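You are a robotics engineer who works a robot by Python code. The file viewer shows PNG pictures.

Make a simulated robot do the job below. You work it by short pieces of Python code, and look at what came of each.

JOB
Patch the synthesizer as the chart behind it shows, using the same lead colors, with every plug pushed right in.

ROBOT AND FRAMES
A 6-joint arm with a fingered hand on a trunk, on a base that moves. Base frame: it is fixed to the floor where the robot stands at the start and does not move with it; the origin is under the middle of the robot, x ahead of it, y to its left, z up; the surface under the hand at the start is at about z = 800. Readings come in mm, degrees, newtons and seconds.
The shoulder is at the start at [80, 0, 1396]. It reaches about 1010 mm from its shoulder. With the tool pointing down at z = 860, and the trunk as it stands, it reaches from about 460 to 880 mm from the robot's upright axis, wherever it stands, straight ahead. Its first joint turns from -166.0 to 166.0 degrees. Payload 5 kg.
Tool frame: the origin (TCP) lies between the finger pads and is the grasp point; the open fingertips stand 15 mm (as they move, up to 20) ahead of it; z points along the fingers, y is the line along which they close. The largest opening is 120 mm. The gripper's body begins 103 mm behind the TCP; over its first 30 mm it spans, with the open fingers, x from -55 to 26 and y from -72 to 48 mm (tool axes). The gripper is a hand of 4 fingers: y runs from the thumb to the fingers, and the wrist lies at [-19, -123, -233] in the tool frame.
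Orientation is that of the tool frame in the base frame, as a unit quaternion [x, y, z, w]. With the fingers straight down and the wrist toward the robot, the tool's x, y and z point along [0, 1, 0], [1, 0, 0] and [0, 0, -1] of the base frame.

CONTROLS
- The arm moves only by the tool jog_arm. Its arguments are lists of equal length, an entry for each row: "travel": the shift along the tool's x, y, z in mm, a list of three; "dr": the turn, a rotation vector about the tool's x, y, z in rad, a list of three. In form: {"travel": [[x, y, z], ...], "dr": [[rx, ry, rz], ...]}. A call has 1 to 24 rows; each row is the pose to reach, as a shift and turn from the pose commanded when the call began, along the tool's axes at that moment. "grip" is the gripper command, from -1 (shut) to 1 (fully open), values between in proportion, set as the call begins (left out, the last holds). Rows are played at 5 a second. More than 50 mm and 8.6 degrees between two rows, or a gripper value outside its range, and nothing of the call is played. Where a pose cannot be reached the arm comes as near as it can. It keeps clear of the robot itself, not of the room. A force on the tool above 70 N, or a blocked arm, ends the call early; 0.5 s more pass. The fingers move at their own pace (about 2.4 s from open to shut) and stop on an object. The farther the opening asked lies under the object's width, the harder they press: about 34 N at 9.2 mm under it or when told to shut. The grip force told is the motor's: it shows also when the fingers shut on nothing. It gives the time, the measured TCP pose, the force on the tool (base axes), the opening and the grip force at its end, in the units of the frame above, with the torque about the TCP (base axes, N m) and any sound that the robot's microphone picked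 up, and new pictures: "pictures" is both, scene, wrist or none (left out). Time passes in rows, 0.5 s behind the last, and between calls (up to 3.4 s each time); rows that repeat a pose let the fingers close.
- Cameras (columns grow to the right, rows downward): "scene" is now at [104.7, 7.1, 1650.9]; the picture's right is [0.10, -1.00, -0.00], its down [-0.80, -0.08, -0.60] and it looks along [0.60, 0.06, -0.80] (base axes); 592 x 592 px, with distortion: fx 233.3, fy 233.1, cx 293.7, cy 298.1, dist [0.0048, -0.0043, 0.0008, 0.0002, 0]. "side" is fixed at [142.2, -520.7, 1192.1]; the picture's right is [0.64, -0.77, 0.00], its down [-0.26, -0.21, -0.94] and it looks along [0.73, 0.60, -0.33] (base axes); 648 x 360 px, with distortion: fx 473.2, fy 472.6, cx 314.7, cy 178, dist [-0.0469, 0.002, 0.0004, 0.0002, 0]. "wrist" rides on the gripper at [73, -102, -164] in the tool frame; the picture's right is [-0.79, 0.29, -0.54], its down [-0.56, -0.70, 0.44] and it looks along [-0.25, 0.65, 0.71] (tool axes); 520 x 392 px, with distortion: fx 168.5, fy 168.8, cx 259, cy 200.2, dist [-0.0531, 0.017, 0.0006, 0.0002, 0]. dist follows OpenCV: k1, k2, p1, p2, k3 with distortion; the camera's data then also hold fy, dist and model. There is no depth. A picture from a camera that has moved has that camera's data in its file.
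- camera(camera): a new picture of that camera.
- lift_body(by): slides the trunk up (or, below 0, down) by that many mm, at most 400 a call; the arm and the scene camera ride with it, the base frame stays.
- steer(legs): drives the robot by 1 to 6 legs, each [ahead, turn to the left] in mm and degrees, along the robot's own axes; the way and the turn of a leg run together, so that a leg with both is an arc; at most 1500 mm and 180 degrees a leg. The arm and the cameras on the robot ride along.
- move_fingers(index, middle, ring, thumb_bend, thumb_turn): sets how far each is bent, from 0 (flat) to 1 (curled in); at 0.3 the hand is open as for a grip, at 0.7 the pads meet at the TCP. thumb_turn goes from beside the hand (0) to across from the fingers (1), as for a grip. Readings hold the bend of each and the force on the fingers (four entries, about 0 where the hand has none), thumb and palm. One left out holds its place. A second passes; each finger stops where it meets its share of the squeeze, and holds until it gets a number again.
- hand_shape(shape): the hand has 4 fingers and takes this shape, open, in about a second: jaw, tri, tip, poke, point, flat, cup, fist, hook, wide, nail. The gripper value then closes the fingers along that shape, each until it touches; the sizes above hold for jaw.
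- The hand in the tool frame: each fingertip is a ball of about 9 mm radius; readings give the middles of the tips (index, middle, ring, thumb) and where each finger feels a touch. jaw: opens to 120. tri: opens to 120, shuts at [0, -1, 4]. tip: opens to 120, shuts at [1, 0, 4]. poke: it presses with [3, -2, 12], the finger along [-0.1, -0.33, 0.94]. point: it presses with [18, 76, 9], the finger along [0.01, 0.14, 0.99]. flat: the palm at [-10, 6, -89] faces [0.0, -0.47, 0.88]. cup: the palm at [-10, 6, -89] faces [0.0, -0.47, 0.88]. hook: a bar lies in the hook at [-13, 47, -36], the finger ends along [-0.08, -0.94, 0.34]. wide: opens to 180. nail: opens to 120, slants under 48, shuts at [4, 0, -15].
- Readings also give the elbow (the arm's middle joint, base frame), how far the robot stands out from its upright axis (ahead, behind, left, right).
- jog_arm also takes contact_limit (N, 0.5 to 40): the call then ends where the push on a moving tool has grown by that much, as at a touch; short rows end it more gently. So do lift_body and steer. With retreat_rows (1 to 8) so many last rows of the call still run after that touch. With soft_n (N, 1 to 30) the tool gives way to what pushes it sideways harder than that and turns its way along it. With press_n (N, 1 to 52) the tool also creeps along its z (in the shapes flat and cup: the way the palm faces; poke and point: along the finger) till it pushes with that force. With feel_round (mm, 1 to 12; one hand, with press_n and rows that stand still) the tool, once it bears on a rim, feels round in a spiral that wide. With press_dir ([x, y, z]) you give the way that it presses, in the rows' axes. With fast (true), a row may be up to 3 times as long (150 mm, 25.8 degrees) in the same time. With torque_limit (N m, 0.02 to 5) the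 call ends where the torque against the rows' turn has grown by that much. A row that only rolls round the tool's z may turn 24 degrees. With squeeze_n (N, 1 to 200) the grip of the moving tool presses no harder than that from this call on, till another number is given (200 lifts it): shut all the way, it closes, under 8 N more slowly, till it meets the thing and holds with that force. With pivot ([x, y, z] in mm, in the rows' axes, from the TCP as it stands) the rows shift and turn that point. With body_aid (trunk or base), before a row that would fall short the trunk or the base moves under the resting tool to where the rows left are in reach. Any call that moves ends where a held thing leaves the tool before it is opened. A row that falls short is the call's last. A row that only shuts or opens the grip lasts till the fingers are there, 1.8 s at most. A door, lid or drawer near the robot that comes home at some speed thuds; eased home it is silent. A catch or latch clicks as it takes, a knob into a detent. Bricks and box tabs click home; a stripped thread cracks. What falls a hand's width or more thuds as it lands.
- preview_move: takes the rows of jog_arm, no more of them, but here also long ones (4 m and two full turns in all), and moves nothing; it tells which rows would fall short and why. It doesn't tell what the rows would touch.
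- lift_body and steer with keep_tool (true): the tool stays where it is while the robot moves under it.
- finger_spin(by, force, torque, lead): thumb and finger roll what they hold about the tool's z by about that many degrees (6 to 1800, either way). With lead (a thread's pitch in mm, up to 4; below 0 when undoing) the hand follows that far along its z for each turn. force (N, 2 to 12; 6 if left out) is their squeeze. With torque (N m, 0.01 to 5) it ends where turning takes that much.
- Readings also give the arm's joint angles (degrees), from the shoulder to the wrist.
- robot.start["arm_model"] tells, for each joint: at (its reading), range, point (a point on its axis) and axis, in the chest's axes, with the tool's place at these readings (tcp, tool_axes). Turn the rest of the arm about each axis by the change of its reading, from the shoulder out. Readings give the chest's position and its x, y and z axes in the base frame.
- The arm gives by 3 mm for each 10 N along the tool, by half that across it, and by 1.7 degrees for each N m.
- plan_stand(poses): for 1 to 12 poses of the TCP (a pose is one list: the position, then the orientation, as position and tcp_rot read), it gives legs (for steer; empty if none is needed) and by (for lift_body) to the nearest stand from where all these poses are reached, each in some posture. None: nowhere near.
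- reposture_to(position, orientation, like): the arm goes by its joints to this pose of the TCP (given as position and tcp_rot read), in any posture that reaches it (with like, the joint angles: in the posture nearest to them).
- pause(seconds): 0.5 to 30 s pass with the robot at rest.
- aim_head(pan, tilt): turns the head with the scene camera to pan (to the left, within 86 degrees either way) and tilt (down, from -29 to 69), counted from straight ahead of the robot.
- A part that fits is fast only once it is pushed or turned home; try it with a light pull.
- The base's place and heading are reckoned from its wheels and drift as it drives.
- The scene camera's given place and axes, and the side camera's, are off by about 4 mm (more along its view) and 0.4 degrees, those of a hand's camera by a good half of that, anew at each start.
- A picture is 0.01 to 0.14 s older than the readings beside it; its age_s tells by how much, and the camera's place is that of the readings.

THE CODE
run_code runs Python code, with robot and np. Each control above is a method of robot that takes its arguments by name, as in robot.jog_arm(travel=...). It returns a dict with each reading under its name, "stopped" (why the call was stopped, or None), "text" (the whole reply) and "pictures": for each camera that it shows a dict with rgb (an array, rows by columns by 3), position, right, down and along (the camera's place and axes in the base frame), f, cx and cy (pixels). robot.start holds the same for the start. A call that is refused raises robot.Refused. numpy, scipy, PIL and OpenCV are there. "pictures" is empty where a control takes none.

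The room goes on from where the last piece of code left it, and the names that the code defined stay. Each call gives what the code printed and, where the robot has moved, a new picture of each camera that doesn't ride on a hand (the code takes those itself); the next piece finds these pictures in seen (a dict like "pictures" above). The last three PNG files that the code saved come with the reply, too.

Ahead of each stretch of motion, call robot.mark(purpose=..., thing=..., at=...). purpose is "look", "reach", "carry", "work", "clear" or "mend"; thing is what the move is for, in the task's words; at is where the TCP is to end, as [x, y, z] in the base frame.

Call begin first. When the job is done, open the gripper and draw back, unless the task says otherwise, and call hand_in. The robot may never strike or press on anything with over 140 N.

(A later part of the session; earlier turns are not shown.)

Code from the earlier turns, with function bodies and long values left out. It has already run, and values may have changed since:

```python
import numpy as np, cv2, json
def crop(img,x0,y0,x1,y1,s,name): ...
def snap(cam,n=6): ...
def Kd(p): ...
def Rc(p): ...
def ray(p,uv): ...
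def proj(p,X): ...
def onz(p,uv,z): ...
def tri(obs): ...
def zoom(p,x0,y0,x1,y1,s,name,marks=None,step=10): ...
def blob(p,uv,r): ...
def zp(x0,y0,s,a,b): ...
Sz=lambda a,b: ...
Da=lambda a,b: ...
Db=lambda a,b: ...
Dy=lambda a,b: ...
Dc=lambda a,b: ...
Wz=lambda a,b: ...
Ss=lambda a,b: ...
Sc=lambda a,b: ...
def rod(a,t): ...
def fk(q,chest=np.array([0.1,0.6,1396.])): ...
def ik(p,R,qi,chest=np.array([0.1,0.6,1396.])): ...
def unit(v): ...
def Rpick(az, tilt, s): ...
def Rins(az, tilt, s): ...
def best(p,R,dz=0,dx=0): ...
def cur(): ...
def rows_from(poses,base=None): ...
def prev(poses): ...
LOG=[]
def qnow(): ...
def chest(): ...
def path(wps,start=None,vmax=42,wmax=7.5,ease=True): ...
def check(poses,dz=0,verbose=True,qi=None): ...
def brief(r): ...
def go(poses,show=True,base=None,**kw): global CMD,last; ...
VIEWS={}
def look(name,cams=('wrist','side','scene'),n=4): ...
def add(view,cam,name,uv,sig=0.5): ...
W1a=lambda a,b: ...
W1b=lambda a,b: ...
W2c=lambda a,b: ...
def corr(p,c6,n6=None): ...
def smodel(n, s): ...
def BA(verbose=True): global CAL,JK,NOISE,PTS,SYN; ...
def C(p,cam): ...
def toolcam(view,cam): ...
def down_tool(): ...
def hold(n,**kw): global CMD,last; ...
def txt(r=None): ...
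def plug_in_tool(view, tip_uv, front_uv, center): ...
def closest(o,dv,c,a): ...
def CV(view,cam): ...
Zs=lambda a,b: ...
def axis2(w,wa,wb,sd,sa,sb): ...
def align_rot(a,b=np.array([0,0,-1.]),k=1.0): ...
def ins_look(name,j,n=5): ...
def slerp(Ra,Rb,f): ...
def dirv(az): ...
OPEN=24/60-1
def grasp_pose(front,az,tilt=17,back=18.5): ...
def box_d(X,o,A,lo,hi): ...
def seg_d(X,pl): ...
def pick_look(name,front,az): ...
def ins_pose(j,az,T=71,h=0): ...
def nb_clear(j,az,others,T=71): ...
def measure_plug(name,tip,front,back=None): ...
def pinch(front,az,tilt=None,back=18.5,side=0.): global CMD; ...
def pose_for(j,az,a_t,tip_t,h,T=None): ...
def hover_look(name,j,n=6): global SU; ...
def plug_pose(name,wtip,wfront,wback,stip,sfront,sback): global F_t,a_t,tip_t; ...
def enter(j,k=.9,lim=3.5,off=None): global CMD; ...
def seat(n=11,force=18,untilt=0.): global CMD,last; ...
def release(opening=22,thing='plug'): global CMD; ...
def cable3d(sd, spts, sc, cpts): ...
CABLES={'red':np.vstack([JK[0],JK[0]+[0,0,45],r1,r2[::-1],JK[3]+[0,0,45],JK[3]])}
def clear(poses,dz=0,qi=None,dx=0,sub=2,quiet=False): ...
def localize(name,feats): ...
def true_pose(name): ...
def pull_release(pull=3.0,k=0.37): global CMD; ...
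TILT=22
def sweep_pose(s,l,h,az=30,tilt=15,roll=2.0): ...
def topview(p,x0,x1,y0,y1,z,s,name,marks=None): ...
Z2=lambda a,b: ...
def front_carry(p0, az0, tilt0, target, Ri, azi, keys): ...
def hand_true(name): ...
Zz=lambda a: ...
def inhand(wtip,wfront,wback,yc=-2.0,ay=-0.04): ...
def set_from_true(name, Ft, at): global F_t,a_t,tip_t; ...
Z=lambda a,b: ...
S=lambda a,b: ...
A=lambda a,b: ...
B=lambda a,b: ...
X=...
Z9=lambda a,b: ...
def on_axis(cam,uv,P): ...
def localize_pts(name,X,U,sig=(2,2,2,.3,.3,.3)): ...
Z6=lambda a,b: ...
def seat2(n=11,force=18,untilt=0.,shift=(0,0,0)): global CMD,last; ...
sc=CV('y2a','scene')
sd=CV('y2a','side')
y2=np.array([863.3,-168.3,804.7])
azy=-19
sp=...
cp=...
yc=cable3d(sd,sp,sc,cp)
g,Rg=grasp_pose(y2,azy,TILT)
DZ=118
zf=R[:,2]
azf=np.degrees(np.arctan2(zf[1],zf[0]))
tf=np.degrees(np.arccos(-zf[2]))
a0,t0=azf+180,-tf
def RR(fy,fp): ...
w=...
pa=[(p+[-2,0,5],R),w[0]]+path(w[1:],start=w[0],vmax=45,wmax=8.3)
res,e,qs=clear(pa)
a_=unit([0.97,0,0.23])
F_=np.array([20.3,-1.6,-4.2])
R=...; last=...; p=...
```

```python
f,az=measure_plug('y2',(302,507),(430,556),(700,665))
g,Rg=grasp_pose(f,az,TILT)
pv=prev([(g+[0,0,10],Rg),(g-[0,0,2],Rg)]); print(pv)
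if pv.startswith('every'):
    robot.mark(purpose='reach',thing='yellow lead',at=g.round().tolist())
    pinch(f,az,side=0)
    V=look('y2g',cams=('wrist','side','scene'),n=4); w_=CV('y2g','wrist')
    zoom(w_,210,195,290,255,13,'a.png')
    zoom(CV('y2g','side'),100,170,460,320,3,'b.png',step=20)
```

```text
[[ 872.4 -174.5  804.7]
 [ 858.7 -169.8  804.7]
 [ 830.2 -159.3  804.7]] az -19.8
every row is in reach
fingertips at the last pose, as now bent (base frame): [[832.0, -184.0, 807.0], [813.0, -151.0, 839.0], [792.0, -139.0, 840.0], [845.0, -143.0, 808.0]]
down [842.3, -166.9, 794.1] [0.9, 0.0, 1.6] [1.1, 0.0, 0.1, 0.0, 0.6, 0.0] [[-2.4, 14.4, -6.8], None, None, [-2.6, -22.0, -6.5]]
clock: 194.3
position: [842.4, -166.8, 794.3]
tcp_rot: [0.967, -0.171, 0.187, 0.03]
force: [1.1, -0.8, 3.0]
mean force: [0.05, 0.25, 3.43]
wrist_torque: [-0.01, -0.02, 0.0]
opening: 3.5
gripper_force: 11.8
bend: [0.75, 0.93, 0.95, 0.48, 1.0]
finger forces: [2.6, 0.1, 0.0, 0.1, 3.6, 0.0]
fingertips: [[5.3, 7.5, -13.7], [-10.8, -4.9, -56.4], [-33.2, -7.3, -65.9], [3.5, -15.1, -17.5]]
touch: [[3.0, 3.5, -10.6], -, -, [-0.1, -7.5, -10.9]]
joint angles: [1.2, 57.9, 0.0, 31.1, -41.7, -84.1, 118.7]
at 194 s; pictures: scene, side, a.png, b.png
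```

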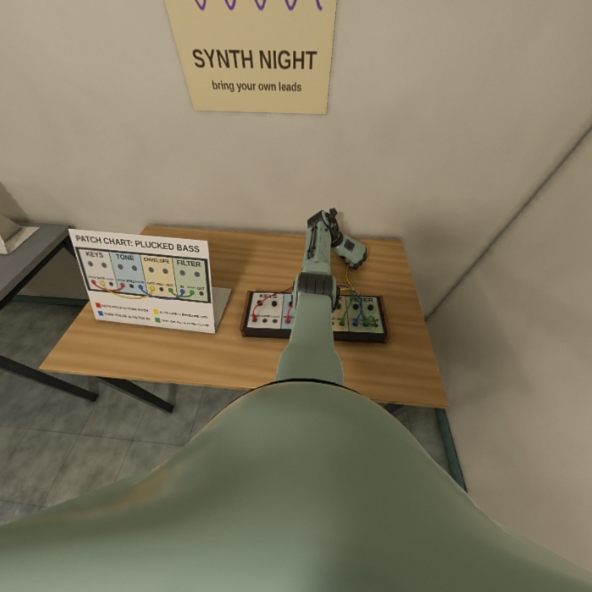

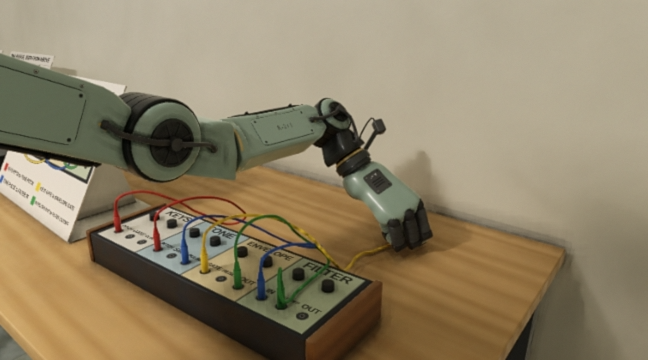

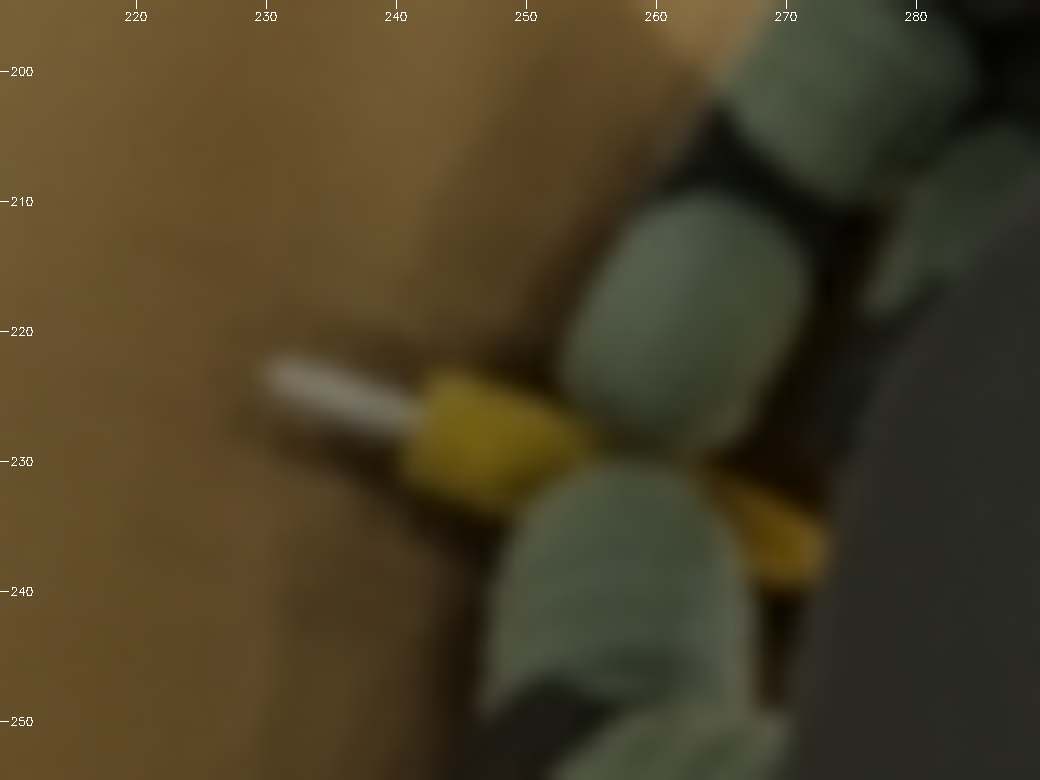

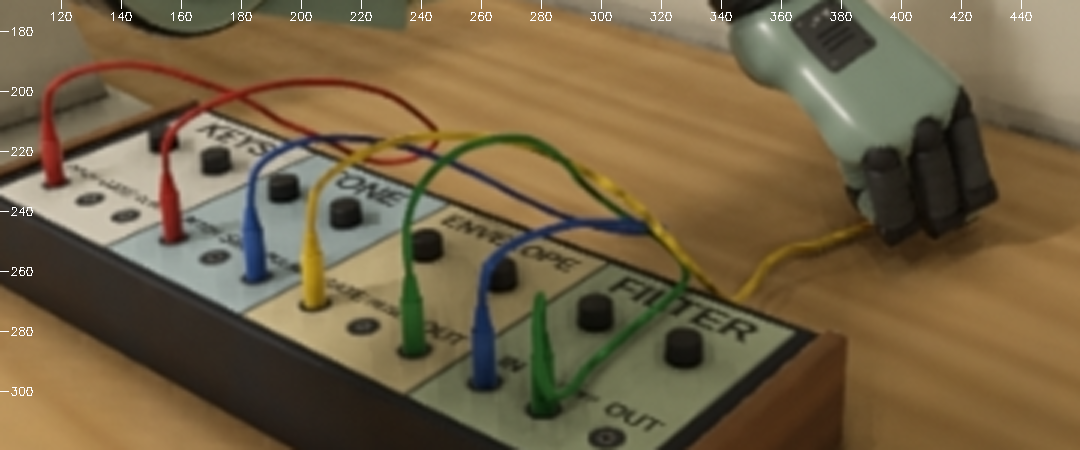

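```python
p0,R0=cur(); R0n=Rpick(az,TILT,1)
a_t=unit([0.97,0,0.24]); F_t=np.array([21.5,-1.6,-3.8]); tip_t=F_t+14*a_t
AZI=18
target,Ri=pose_for(1,AZI,a_t,tip_t,20); t1=-np.degrees(np.arccos(-Ri[2,2])); print(target,t1)
ps=p0+[-80,0,13+DZ]
def carry2(ps,Rs):
    keys=[((748,-112,965),.2,.08),((713,-42,990),.45,.25),((658,38,1003),.68,.5),((590,98,1008),.88,.75),((520,132,1002),1,.92)]
    w=[(np.array(p_,float),Rpick(az+(AZI+180-az)*fy,TILT+(t1-TILT)*fp,1)) for p_,fy,fp in keys]
    return path(w+[(target+[0,0,72],Ri)],start=(ps,Rs),vmax=38,wmax=8.3)
pc=carry2(ps,R0n); print(len(pc))
res,e,qs=clear([(ps,R0n)]+pc,dz=DZ,dx=-80); print(qs[::6].round())
clear([(target+[0,0,z],Ri) for z in (72,50,30,10,-10,-34)],dz=DZ,dx=-80,qi=qs[-1])
print([ (i,x[0].round().tolist()) for i,x in enumerate(pc)])
```

```text
[483.21170174 139.5044668  907.55408038] -76.10282368498464
31
ik err 0.0 q min [  -4.   -7.   33.  -42.  -88. -140.] q max [  8.  58. 122.  68. -72. 117.] end [   8.   -7.  122.   68.  -72. -140.]
{'chart': (132.6, 'iPIP', 27), 'strut': (161.2, 'iPIP', 30), 'synth': (115.4, 'iDIP', 31), 'knobs': (120.1, 'tIP', 31), 'table': (126.6, 'camb', 31), 'wall': (163.6, 'camb', 0), 'red': (53.2, 'itip', 31), 'green': (88.8, 'rPIP', 0), 'blue': (88.1, 'rPIP', 0), 'yellow': (105.5, 'rPIP', 0)}
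[[   1.   58.   33.  -42.  -85.  117.]
 [   1.   48.   58.  -37.  -87.   90.]
 [   3.   43.   72.  -27.  -85.   62.]
 [   3.   41.   80.  -19.  -85.   37.]
 [   3.   40.   84.  -10.  -87.   12.]
 [   0.   36.   92.   -5.  -87.  -10.]
 [  -2.   32.  100.   -0.  -88.  -32.]
 [  -4.   25.  109.    8.  -85.  -53.]
 [  -2.   17.  117.   22.  -81.  -77.]
 [   3.    9.  121.   43.  -78. -103.]
 [   8.   -3.  122.   65.  -75. -134.]]
ik err 0.0 q min [   8.   -9.  107.   68.  -72. -158.] q max [   8.   -7.  122.   74.  -66. -140.] end [   8.   -9.  107.   74.  -66. -158.]
{'chart': (125.5, 'iPIP', 5), 'strut': (161.2, 'iPIP', 1), 'synth': (9.4, 'iDIP', 5), 'knobs': (46.5, 'tIP', 5), 'table': (20.6, 'camb', 5), 'wall': (500.1, 'tIP', 5), 'red': (5.9, 'itip', 4), 'green': (132.6, 'wrist', 5), 'blue': (64.5, 'tMCP', 5), 'yellow': (104.5, 'tMCP', 5)}
[(0, [762.0, -162.0, 930.0]), (1, [759.0, -151.0, 938.0]), (2, [757.0, -141.0, 946.0]), (3, [754.0, -131.0, 954.0]), (4, [751.0, -121.0, 960.0]), (5, [748.0, -111.0, 966.0]), (6, [744.0, -101.0, 970.0]), (7, [739.0, -91.0, 975.0]), (8, [735.0, -81.0, 978.0]), (9, [729.0, -71.0, 982.0]), (10, [724.0, -61.0, 985.0]), (11, [718.0, -50.0, 988.0]), (12, [712.0, -40.0, 991.0]), (13, [705.0, -28.0, 993.0]), (14, [697.0, -16.0, 995.0]), (15, [689.0, -4.0, 997.0]), (16, [681.0, 9.0, 999.0]), (17, [672.0, 21.0, 1001.0]), (18, [663.0, 32.0, 1002.0]), (19, [653.0, 43.0, 1004.0]), (20, [644.0, 54.0, 1005.0]), (21, [633.0, 64.0, 1006.0]), (22, [623.0, 74.0, 1007.0]), (23, [611.0, 83.0, 1008.0]), (24, [598.0, 93.0, 1008.0]), (25, [584.0, 102.0, 1008.0]), (26, [568.0, 112.0, 1007.0]), (27, [549.0, 121.0, 1006.0]), (28, [528.0, 130.0, 1003.0]), (29, [498.0, 137.0, 990.0]), (30, [483.0, 140.0, 980.0])]
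at 194 s; pictures: none, as the robot has not moved
```

```python
robot.mark(purpose='carry',thing='yellow lead',at=(target-[0,0,20]).round().tolist())
CMD=None
go([(p0+[0,0,5],R0n),(p0+[0,0,13],R0n)],show=False); print(last['position'],last['opening'],last['finger forces'],last['stopped'])
ok=(not last['stopped']) and last['finger forces'][0]>2
if ok:
    last=robot.lift_body(by=DZ); LOG.append(last); CMD=None; print(last['position'],last['force'],last['finger forces'],last['stopped'])
    if not last['stopped']:
        last=robot.steer(legs=[[-80,0]]); LOG.append(last); CMD=None; print(last['text'])
V=look('y2b',n=4); w_=CV('y2b','wrist')
zoom(w_,210,195,290,255,13,'a.png')
sc=CV('y2b','scene'); zoom(sc,220,230,410,350,6,'b.png',marks=proj(sc,X))
```

```text
[840.6, -164.6, 806.5] 1.8 [4.5, 0.0, 0.1, 0.0, 4.1, 0.1] None
[841.5, -164.6, 922.9] [0.1, 0.0, 0.7] [4.9, 0.1, 0.0, 0.0, 4.5, 0.0] None
clock: 198.9
position: [762.5, -164.0, 922.2]
tcp_rot: [0.967, -0.168, 0.187, 0.035]
force: [0.5, -0.1, -0.2]
wrist_torque: [0.0, 0.0, 0.0]
opening: 1.9
gripper_force: 5.2
shape: nail
bend: [0.75, 1.0, 1.0, 0.48, 1.0]
finger forces: [4.9, 0.0, 0.0, 0.0, 4.5, 0.0]
fingertips: [[6.1, 7.8, -13.5], [-11.0, -4.7, -69.2], [-32.3, -6.4, -77.2], [3.3, -13.5, -17.2]]
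touch: [[3.9, 1.2, -10.8], -, -, [2.7, -7.9, -12.5]]
joint angles: [1.1, 57.1, 0.0, 34.8, -42.1, -86.3, 116.9]
elbow: [361.5, -4.9, 1160.1]
trunk travel left (down, up): [-627.0, 213.0]
robot x, y, heading: [-77.6, -2.2, 0.4]
stands out: [902.0, 296.0, 338.0, 338.0]
chest position: [-77.7, 1.0, 1348.1]
chest axes: [[1.0, 0.0008, -0.0012], [-0.0008, 1.0, 0.0], [0.0012, 0.0, 1.0]]
head pan, tilt: [5.6, 53.0]
at 199 s; pictures: scene, side, a.png, b.png
```

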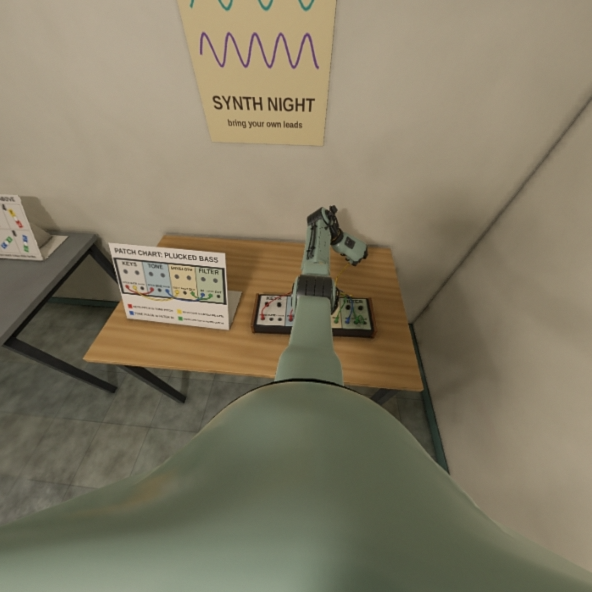

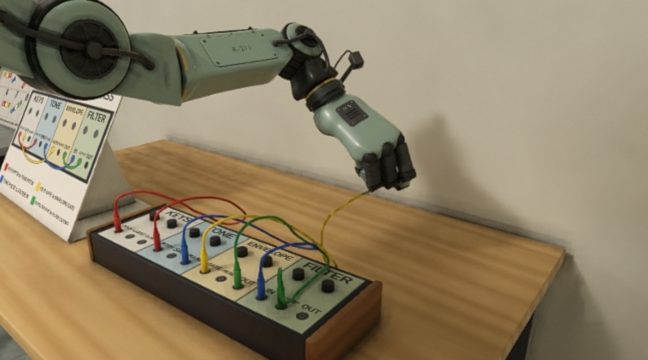

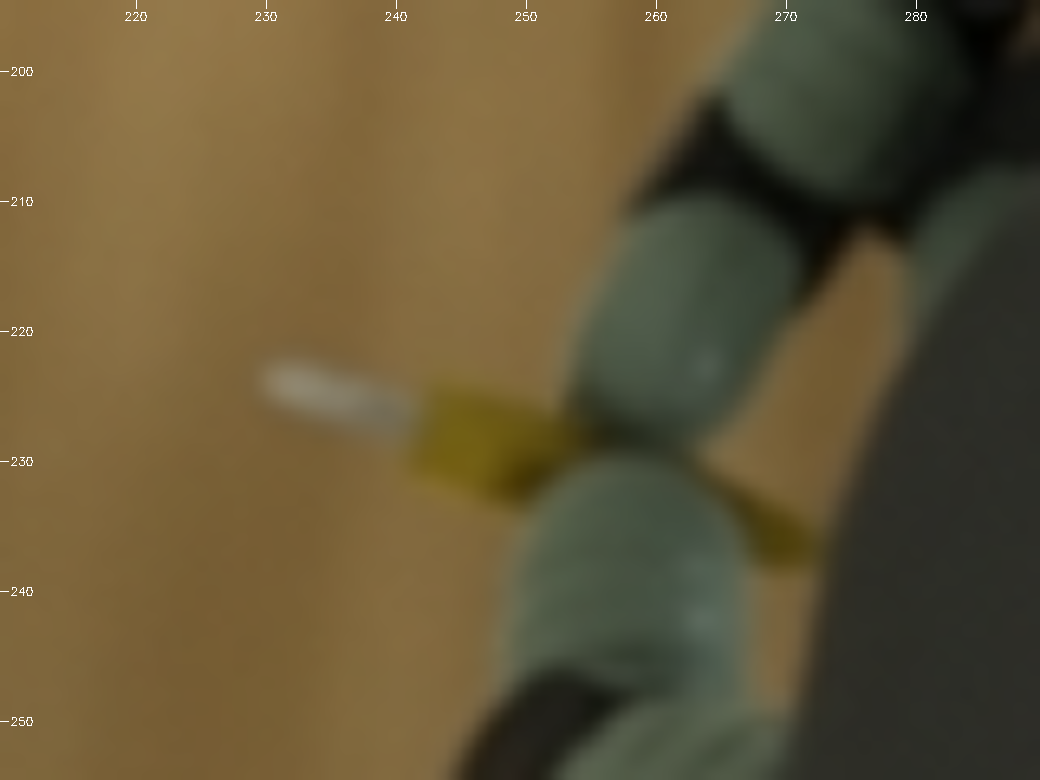

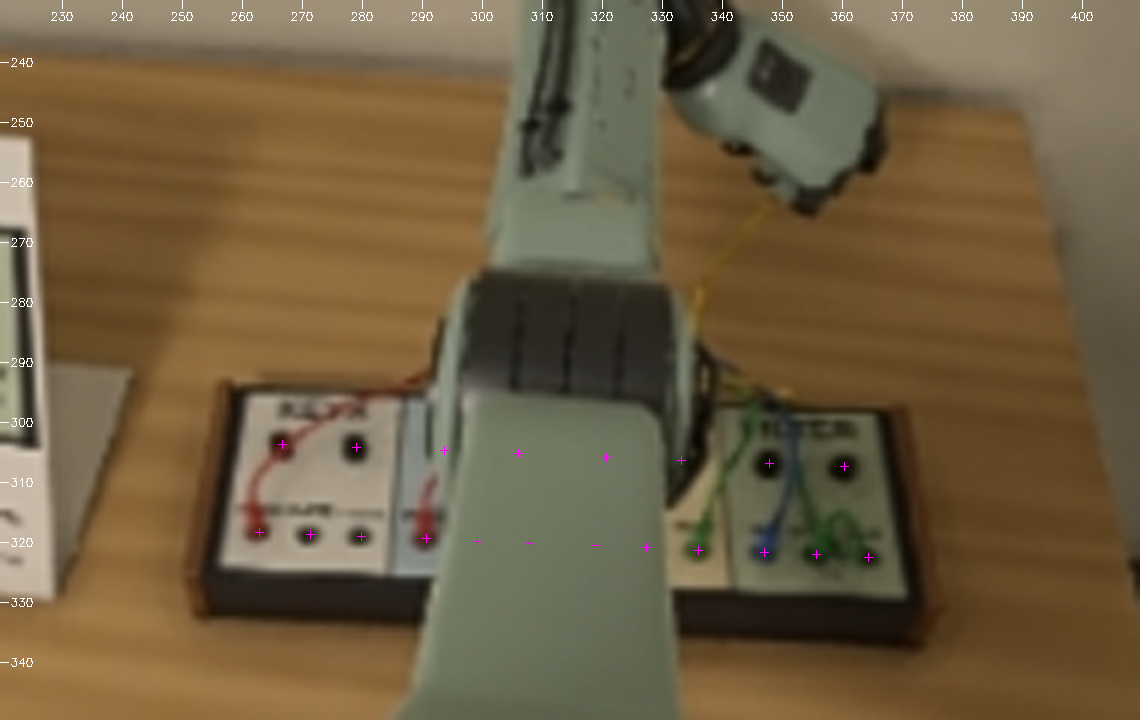

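```python
V=look('y2c',cams=('side','scene','wrist'),n=8)
zoom(CV('y2c','side'),260,175,390,290,9,'a.png')
zoom(CV('y2c','scene'),320,255,375,325,15,'b.png')
zoom(CV('y2c','wrist'),260,100,520,392,3,'c.png',step=20)
```

```text
at 199 s; pictures: a.png, b.png, c.png
```

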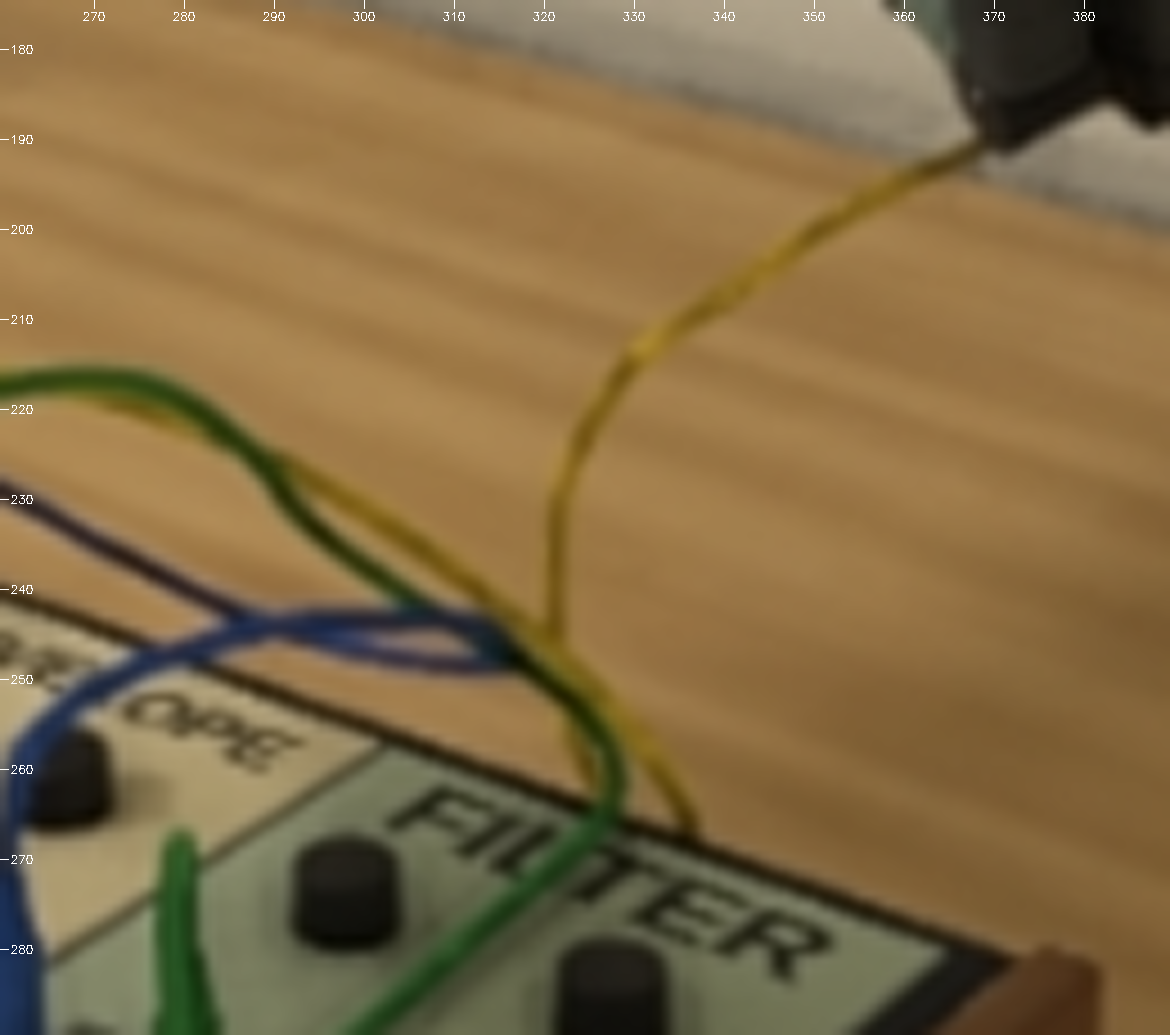

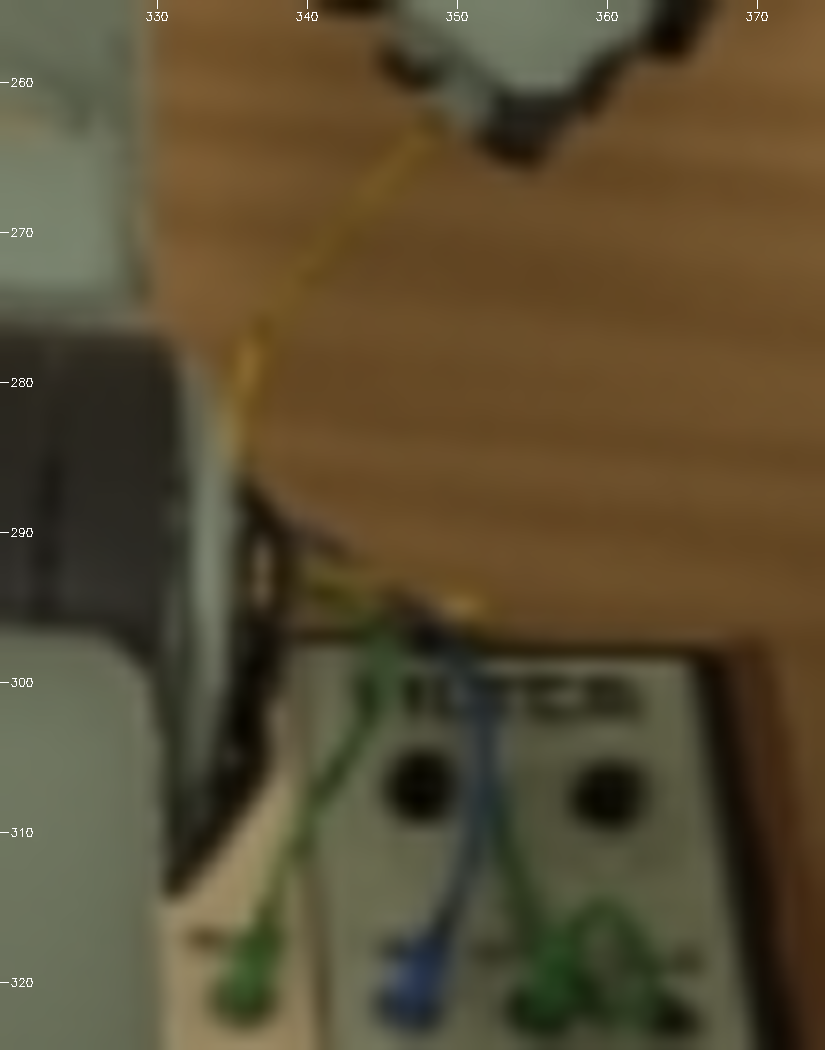

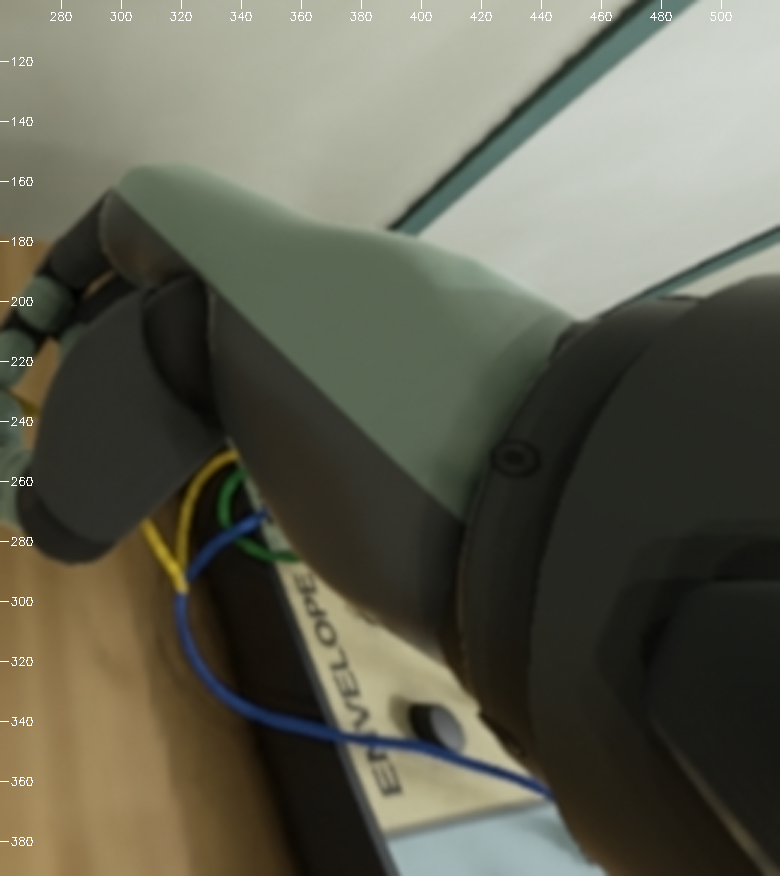

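```python
ps,Rs=cur()
def carry2(ps,Rs):
    keys=[((758,-125,980),.2,.08),((728,-50,1008),.45,.25),((668,35,1015),.68,.5),((592,98,1012),.88,.75),((520,132,1002),1,.92)]
    w=[(np.array(p_,float),Rpick(az+(AZI+180-az)*fy,TILT+(t1-TILT)*fp,1)) for p_,fy,fp in keys]
    return path(w+[(target+[0,0,72],Ri)],start=(ps,Rs),vmax=38,wmax=8.3)
pc=carry2(ps,Rs); print(len(pc))
res,e,qs=clear([(ps,Rs)]+pc)
pv=prev(pc[:16]); print(pv)
if e<1 and pv.startswith('every'):
    CMD=None
    robot.mark(purpose='carry',thing='yellow lead',at=(target-[0,0,20]).round().tolist())
    go(pc[:16],show=False); print(last['position'],last['force'],last['finger forces'],last['stopped'])
    if not last['stopped'] and np.linalg.norm(last['force'])<4 and last['finger forces'][0]>2:
        go(pc[16:],show=False)
    CMD=None; txt()
    V=look('y2h',n=5); w_=CV('y2h','wrist'); p,R=cur()
    zoom(w_,100,130,330,392,4,'a.png',marks=proj(w_,X))
    zoom(w_,210,195,290,255,13,'b.png',marks=proj(w_,[p+R@tip_t,p+R@F_t]))
    zoom(CV('y2h','side'),60,100,400,320,3,'c.png',step=20)
```

```text
31
ik err 0.0 q min [  -3.   -7.   34.  -42.  -89. -140.] q max [  9.  57. 123.  68. -73. 117.] end [   9.   -7.  123.   68.  -73. -140.]
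{'chart': (132.6, 'iPIP', 27), 'strut': (161.2, 'iPIP', 30), 'synth': (115.4, 'iDIP', 31), 'knobs': (120.1, 'tIP', 31), 'table': (126.6, 'camb', 31), 'wall': (163.1, 'camb', 0), 'red': (53.2, 'itip', 31), 'green': (86.3, 'rPIP', 0), 'blue': (84.8, 'rPIP', 0), 'yellow': (103.1, 'rPIP', 0)}
every row is in reach
fingertips at the last pose, as now bent (base frame): [[708.0, 1.0, 1027.0], [694.0, -5.0, 1083.0], [696.0, -24.0, 1096.0], [687.0, -5.0, 1029.0]]
[702.6, -9.1, 1015.1] [-0.5, 0.7, 0.1] [5.1, 0.0, 0.1, 0.0, 4.9, 0.1] None
clock: 206.1
position: [483.4, 140.0, 981.7]
tcp_rot: [-0.124, 0.777, 0.094, 0.61]
force: [-0.1, 0.3, -0.3]
wrist_torque: [0.02, 0.02, 0.02]
opening: 1.2
gripper_force: 5.5
bend: [0.75, 1.0, 1.0, 0.48, 1.0]
finger forces: [7.1, 0.1, 0.1, 0.1, 6.4, 0.0]
fingertips: [[5.2, 7.4, -14.1], [-11.7, -2.9, -68.6], [-33.2, -5.6, -78.0], [2.9, -13.8, -17.4]]
touch: [[3.7, 1.3, -8.7], -, -, [2.8, -6.9, -10.5]]
joint angles: [8.5, -6.7, 0.0, 123.2, 67.7, -72.9, -139.2]
at 206 s; pictures: scene, side, a.png, b.png, c.png
```

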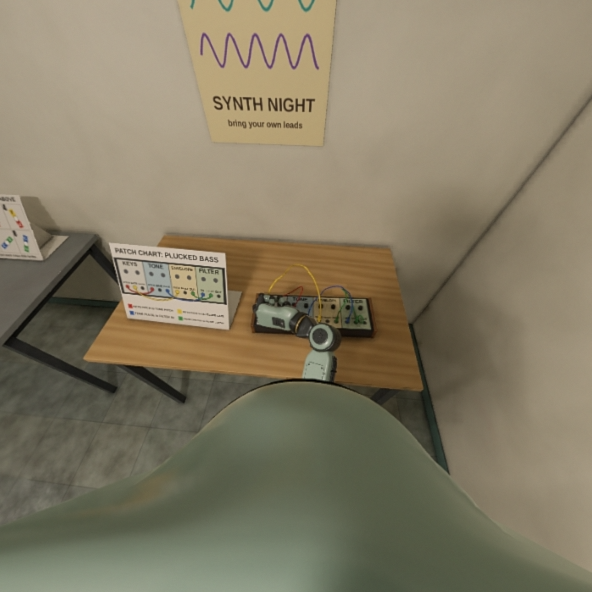

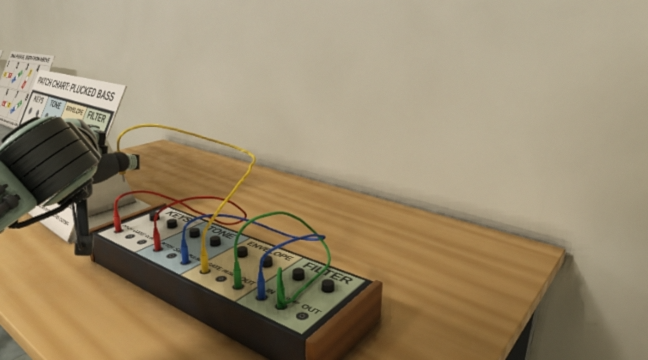

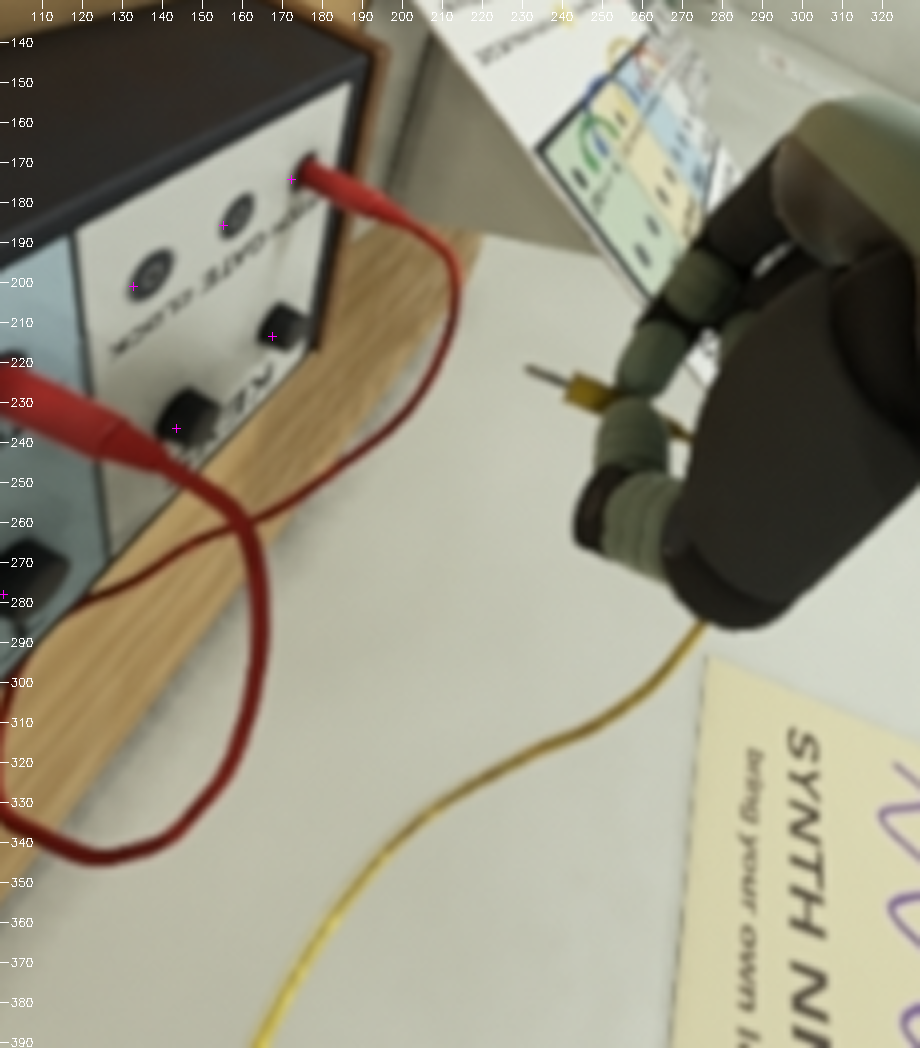

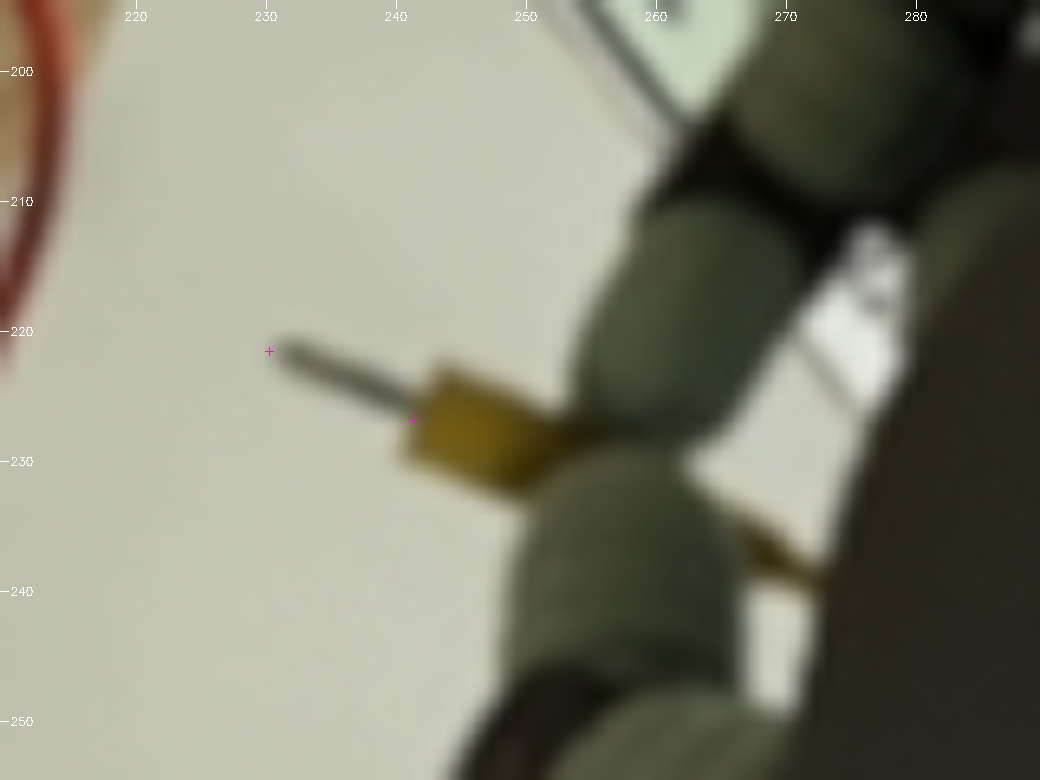

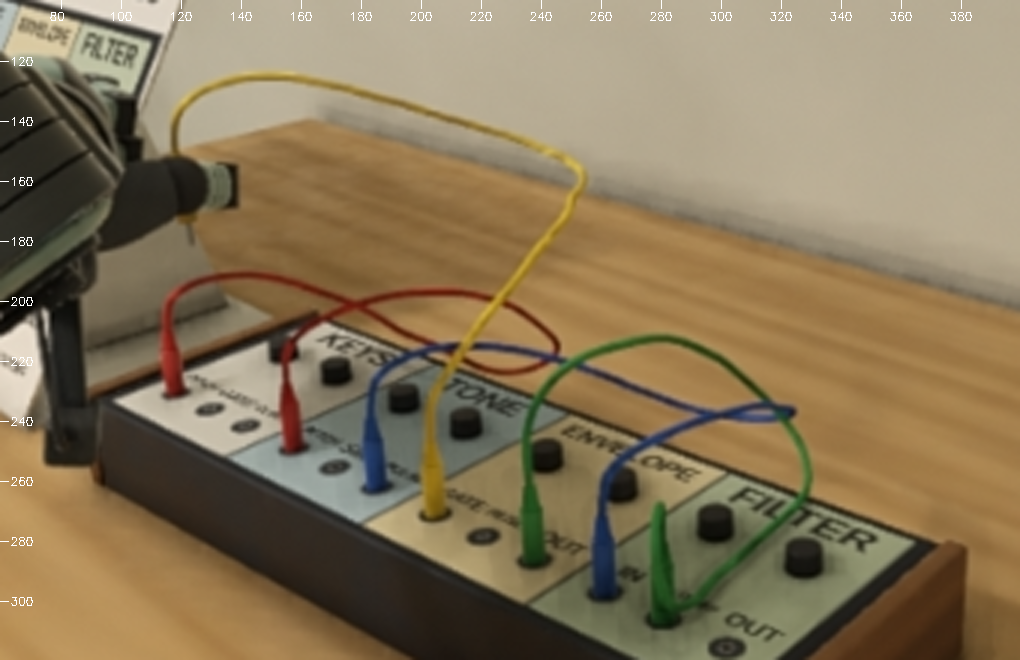

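```python
zoom(w_,60,155,195,300,8,'a.png',marks=proj(w_,X))
sd=CV('y2h','side'); zoom(sd,100,135,160,250,9,'b.png',marks=proj(sd,[JK[0],JK[1],JK[2],p+R@tip_t,p+R@F_t]))
```

```text
at 206 s; pictures: a.png, b.png
```

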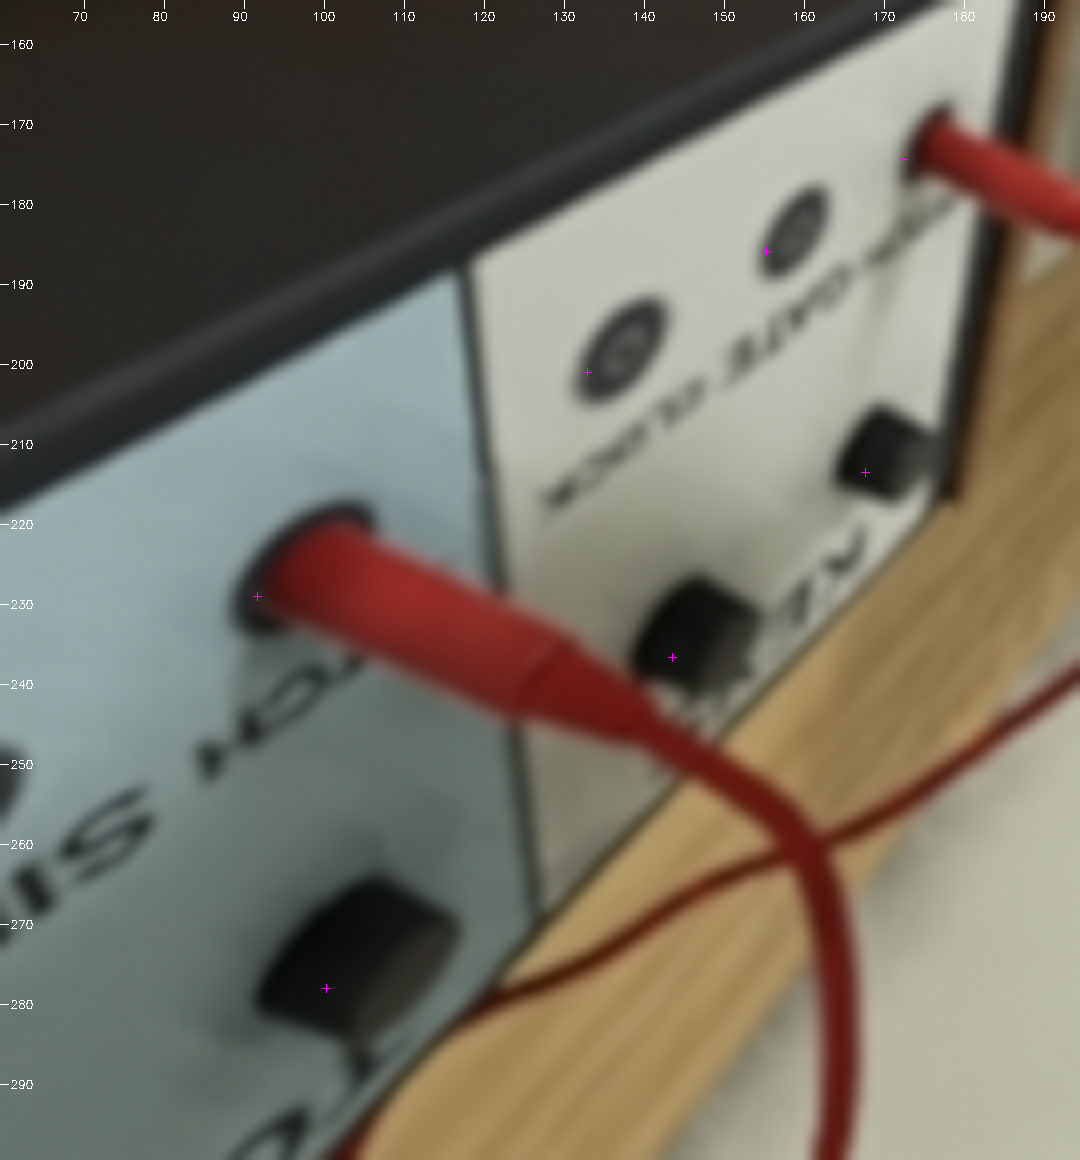

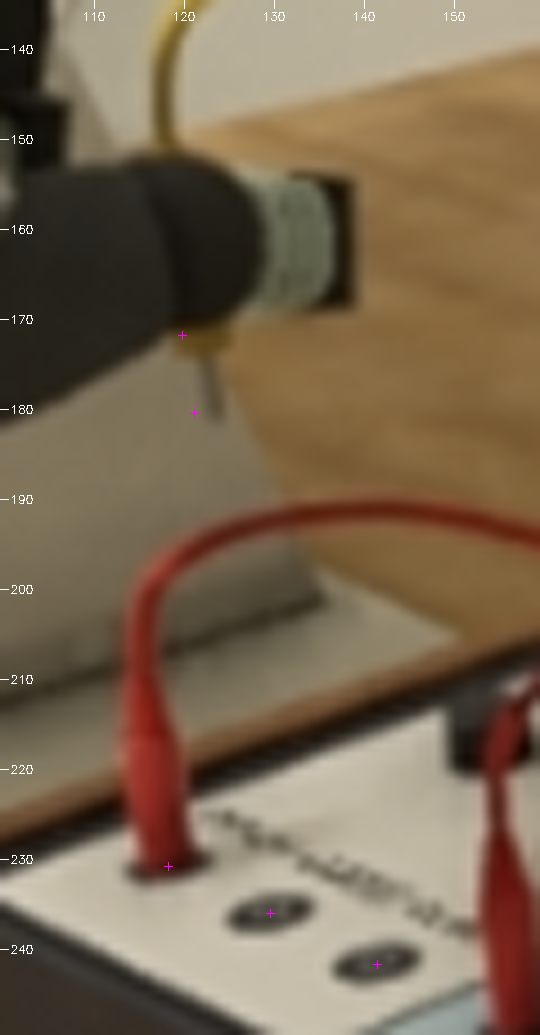

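```python
Z8=lambda a,b:zp(60,155,8,a,b)
localize_pts('y2h',[smodel(n,SYN) for n in ('J0','J1','J2','J3','K0','K1','K2')],[Z8(928,146),Z8(794,233),Z8(621,352),Z8(303,568),Z8(886,454),Z8(697,637),Z8(359,959)],sig=(5,5,3,.3,.3,.5))
Ft,at=inhand((277,349),(421,410),(810,585),yc=-1.6,ay=0.0); print(Ft.round(1),at.round(3),'tilt',np.degrees(np.arctan2(at[0],at[2])))
F,a=set_from_true('y2h',Ft,at); print(F.round(1),a.round(3),'tip rel',(F+14*a-JK[1]).round(1))
zoom(sd,105,135,145,190,16,'a.png',marks=proj(sd,[F+14*a,F,F-28*a,F-40*a]))
wc=corr(corr(VIEWS['y2h']['wrist'],CAL['wrist']),np.zeros(6),NOISE['y2h'])
print(tri([(wc,Zz((277,349))),(sd,zp(100,135,9,218,422))]))
```

```text
hand offset [ 1.76 -2.93 -1.61 -0.13 -0.12 -0.09] res px [-0.1 -0.2 -0.   0.1 -0.1 -0.1 -0.1 -0.1 -0.   0.3  0.   0.   0.3  0. ]
[20.6 -1.6 -2.2] [0.96 0.   0.28] tilt 73.7279093956178
[476.4 132.7 960.5] [ 0.042  0.008 -0.999] tip rel [ 1.3 -2.5 92.9]
(array([477.87397413, 132.95862459, 946.30827509]), [array([-0.3,  0.2]), array([-0.3, -0.2])])
at 206 s; pictures: a.png
```

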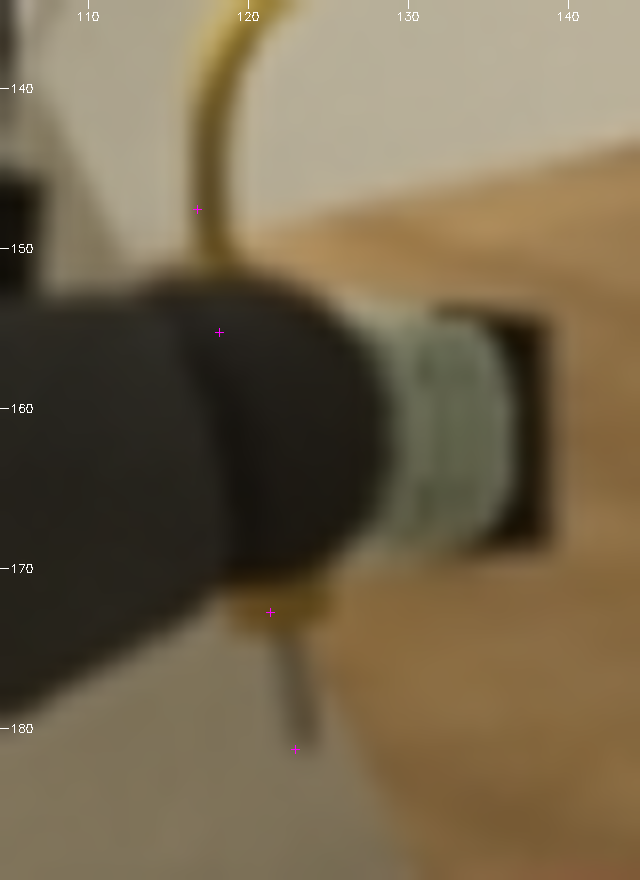

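```python
p,R=cur(); Rn=align_rot(R@a_t,k=1)@R; t_=JK[1]+[-0.3,0,0]-Rn@tip_t
ps_=[(t_+[0,0,78],slerp(R,Rn,.6)),(t_+[0,0,56],Rn),(t_+[0,0,36],Rn),(t_+[0,0,21],Rn),(t_+[0,0,15],Rn),(t_+[0,0,13],Rn)]
print(t_.round(1),np.degrees(np.arccos(-Rn[2,2]))); res,e,qs=clear([(q_+NOISE['y2h'][:3],R_) for q_,R_ in ps_+[(t_-[0,0,15],Rn)]])
pv=prev(ps_+[(t_-[0,0,15],Rn)]); print(pv)
if pv.startswith('every'):
    CMD=None
    robot.mark(purpose='carry',thing='yellow lead',at=(t_+[0,0,13]).round().tolist())
    go(ps_,show=False); CMD=None; txt()
    hover_look('y2v',1); w_=CV('y2v','wrist')
    zoom(w_,140,160,290,360,6,'c.png',marks=proj(w_,X))
```

```text
[483.3 142.8 888.4] 73.80847040639163
ik err 0.0 q min [   8.   -9.  108.   67.  -72. -154.] q max [   8.   -7.  121.   72.  -67. -140.] end [   8.   -9.  108.   72.  -67. -154.]
{'chart': (124.4, 'iPIP', 6), 'strut': (159.4, 'rPIP', 3), 'synth': (8.3, 'itip', 6), 'knobs': (44.3, 'tIP', 6), 'table': (26.5, 'camb', 6), 'wall': (498.2, 'tIP', 6), 'red': (4.2, 'itip', 3), 'green': (130.4, 'wrist', 6), 'blue': (63.9, 'tMCP', 6), 'yellow': (104.3, 'tMCP', 6)}
every row is in reach
fingertips at the last pose, as now bent (base frame): [[466.0, 146.0, 872.0], [423.0, 121.0, 902.0], [423.0, 118.0, 926.0], [471.0, 125.0, 874.0]]
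clock: 207.8
position: [483.6, 142.5, 900.0]
tcp_rot: [-0.122, 0.789, 0.098, 0.594]
force: [-0.4, -0.1, -0.4]
wrist_torque: [0.02, 0.02, 0.0]
opening: 1.3
gripper_force: 5.2
bend: [0.75, 1.0, 1.0, 0.48, 1.0]
finger forces: [6.8, 0.0, 0.1, 0.1, 6.1, 0.0]
fingertips: [[5.2, 7.4, -14.1], [-11.7, -2.9, -68.6], [-32.7, -5.9, -77.1], [2.9, -13.8, -17.4]]
touch: [[1.9, 0.3, -9.3], -, -, [3.0, -6.8, -10.8]]
joint angles: [7.8, -8.8, 0.0, 112.4, 70.4, -68.7, -149.6]
at 208 s; pictures: scene, side, a.png, b.png, c.png
```

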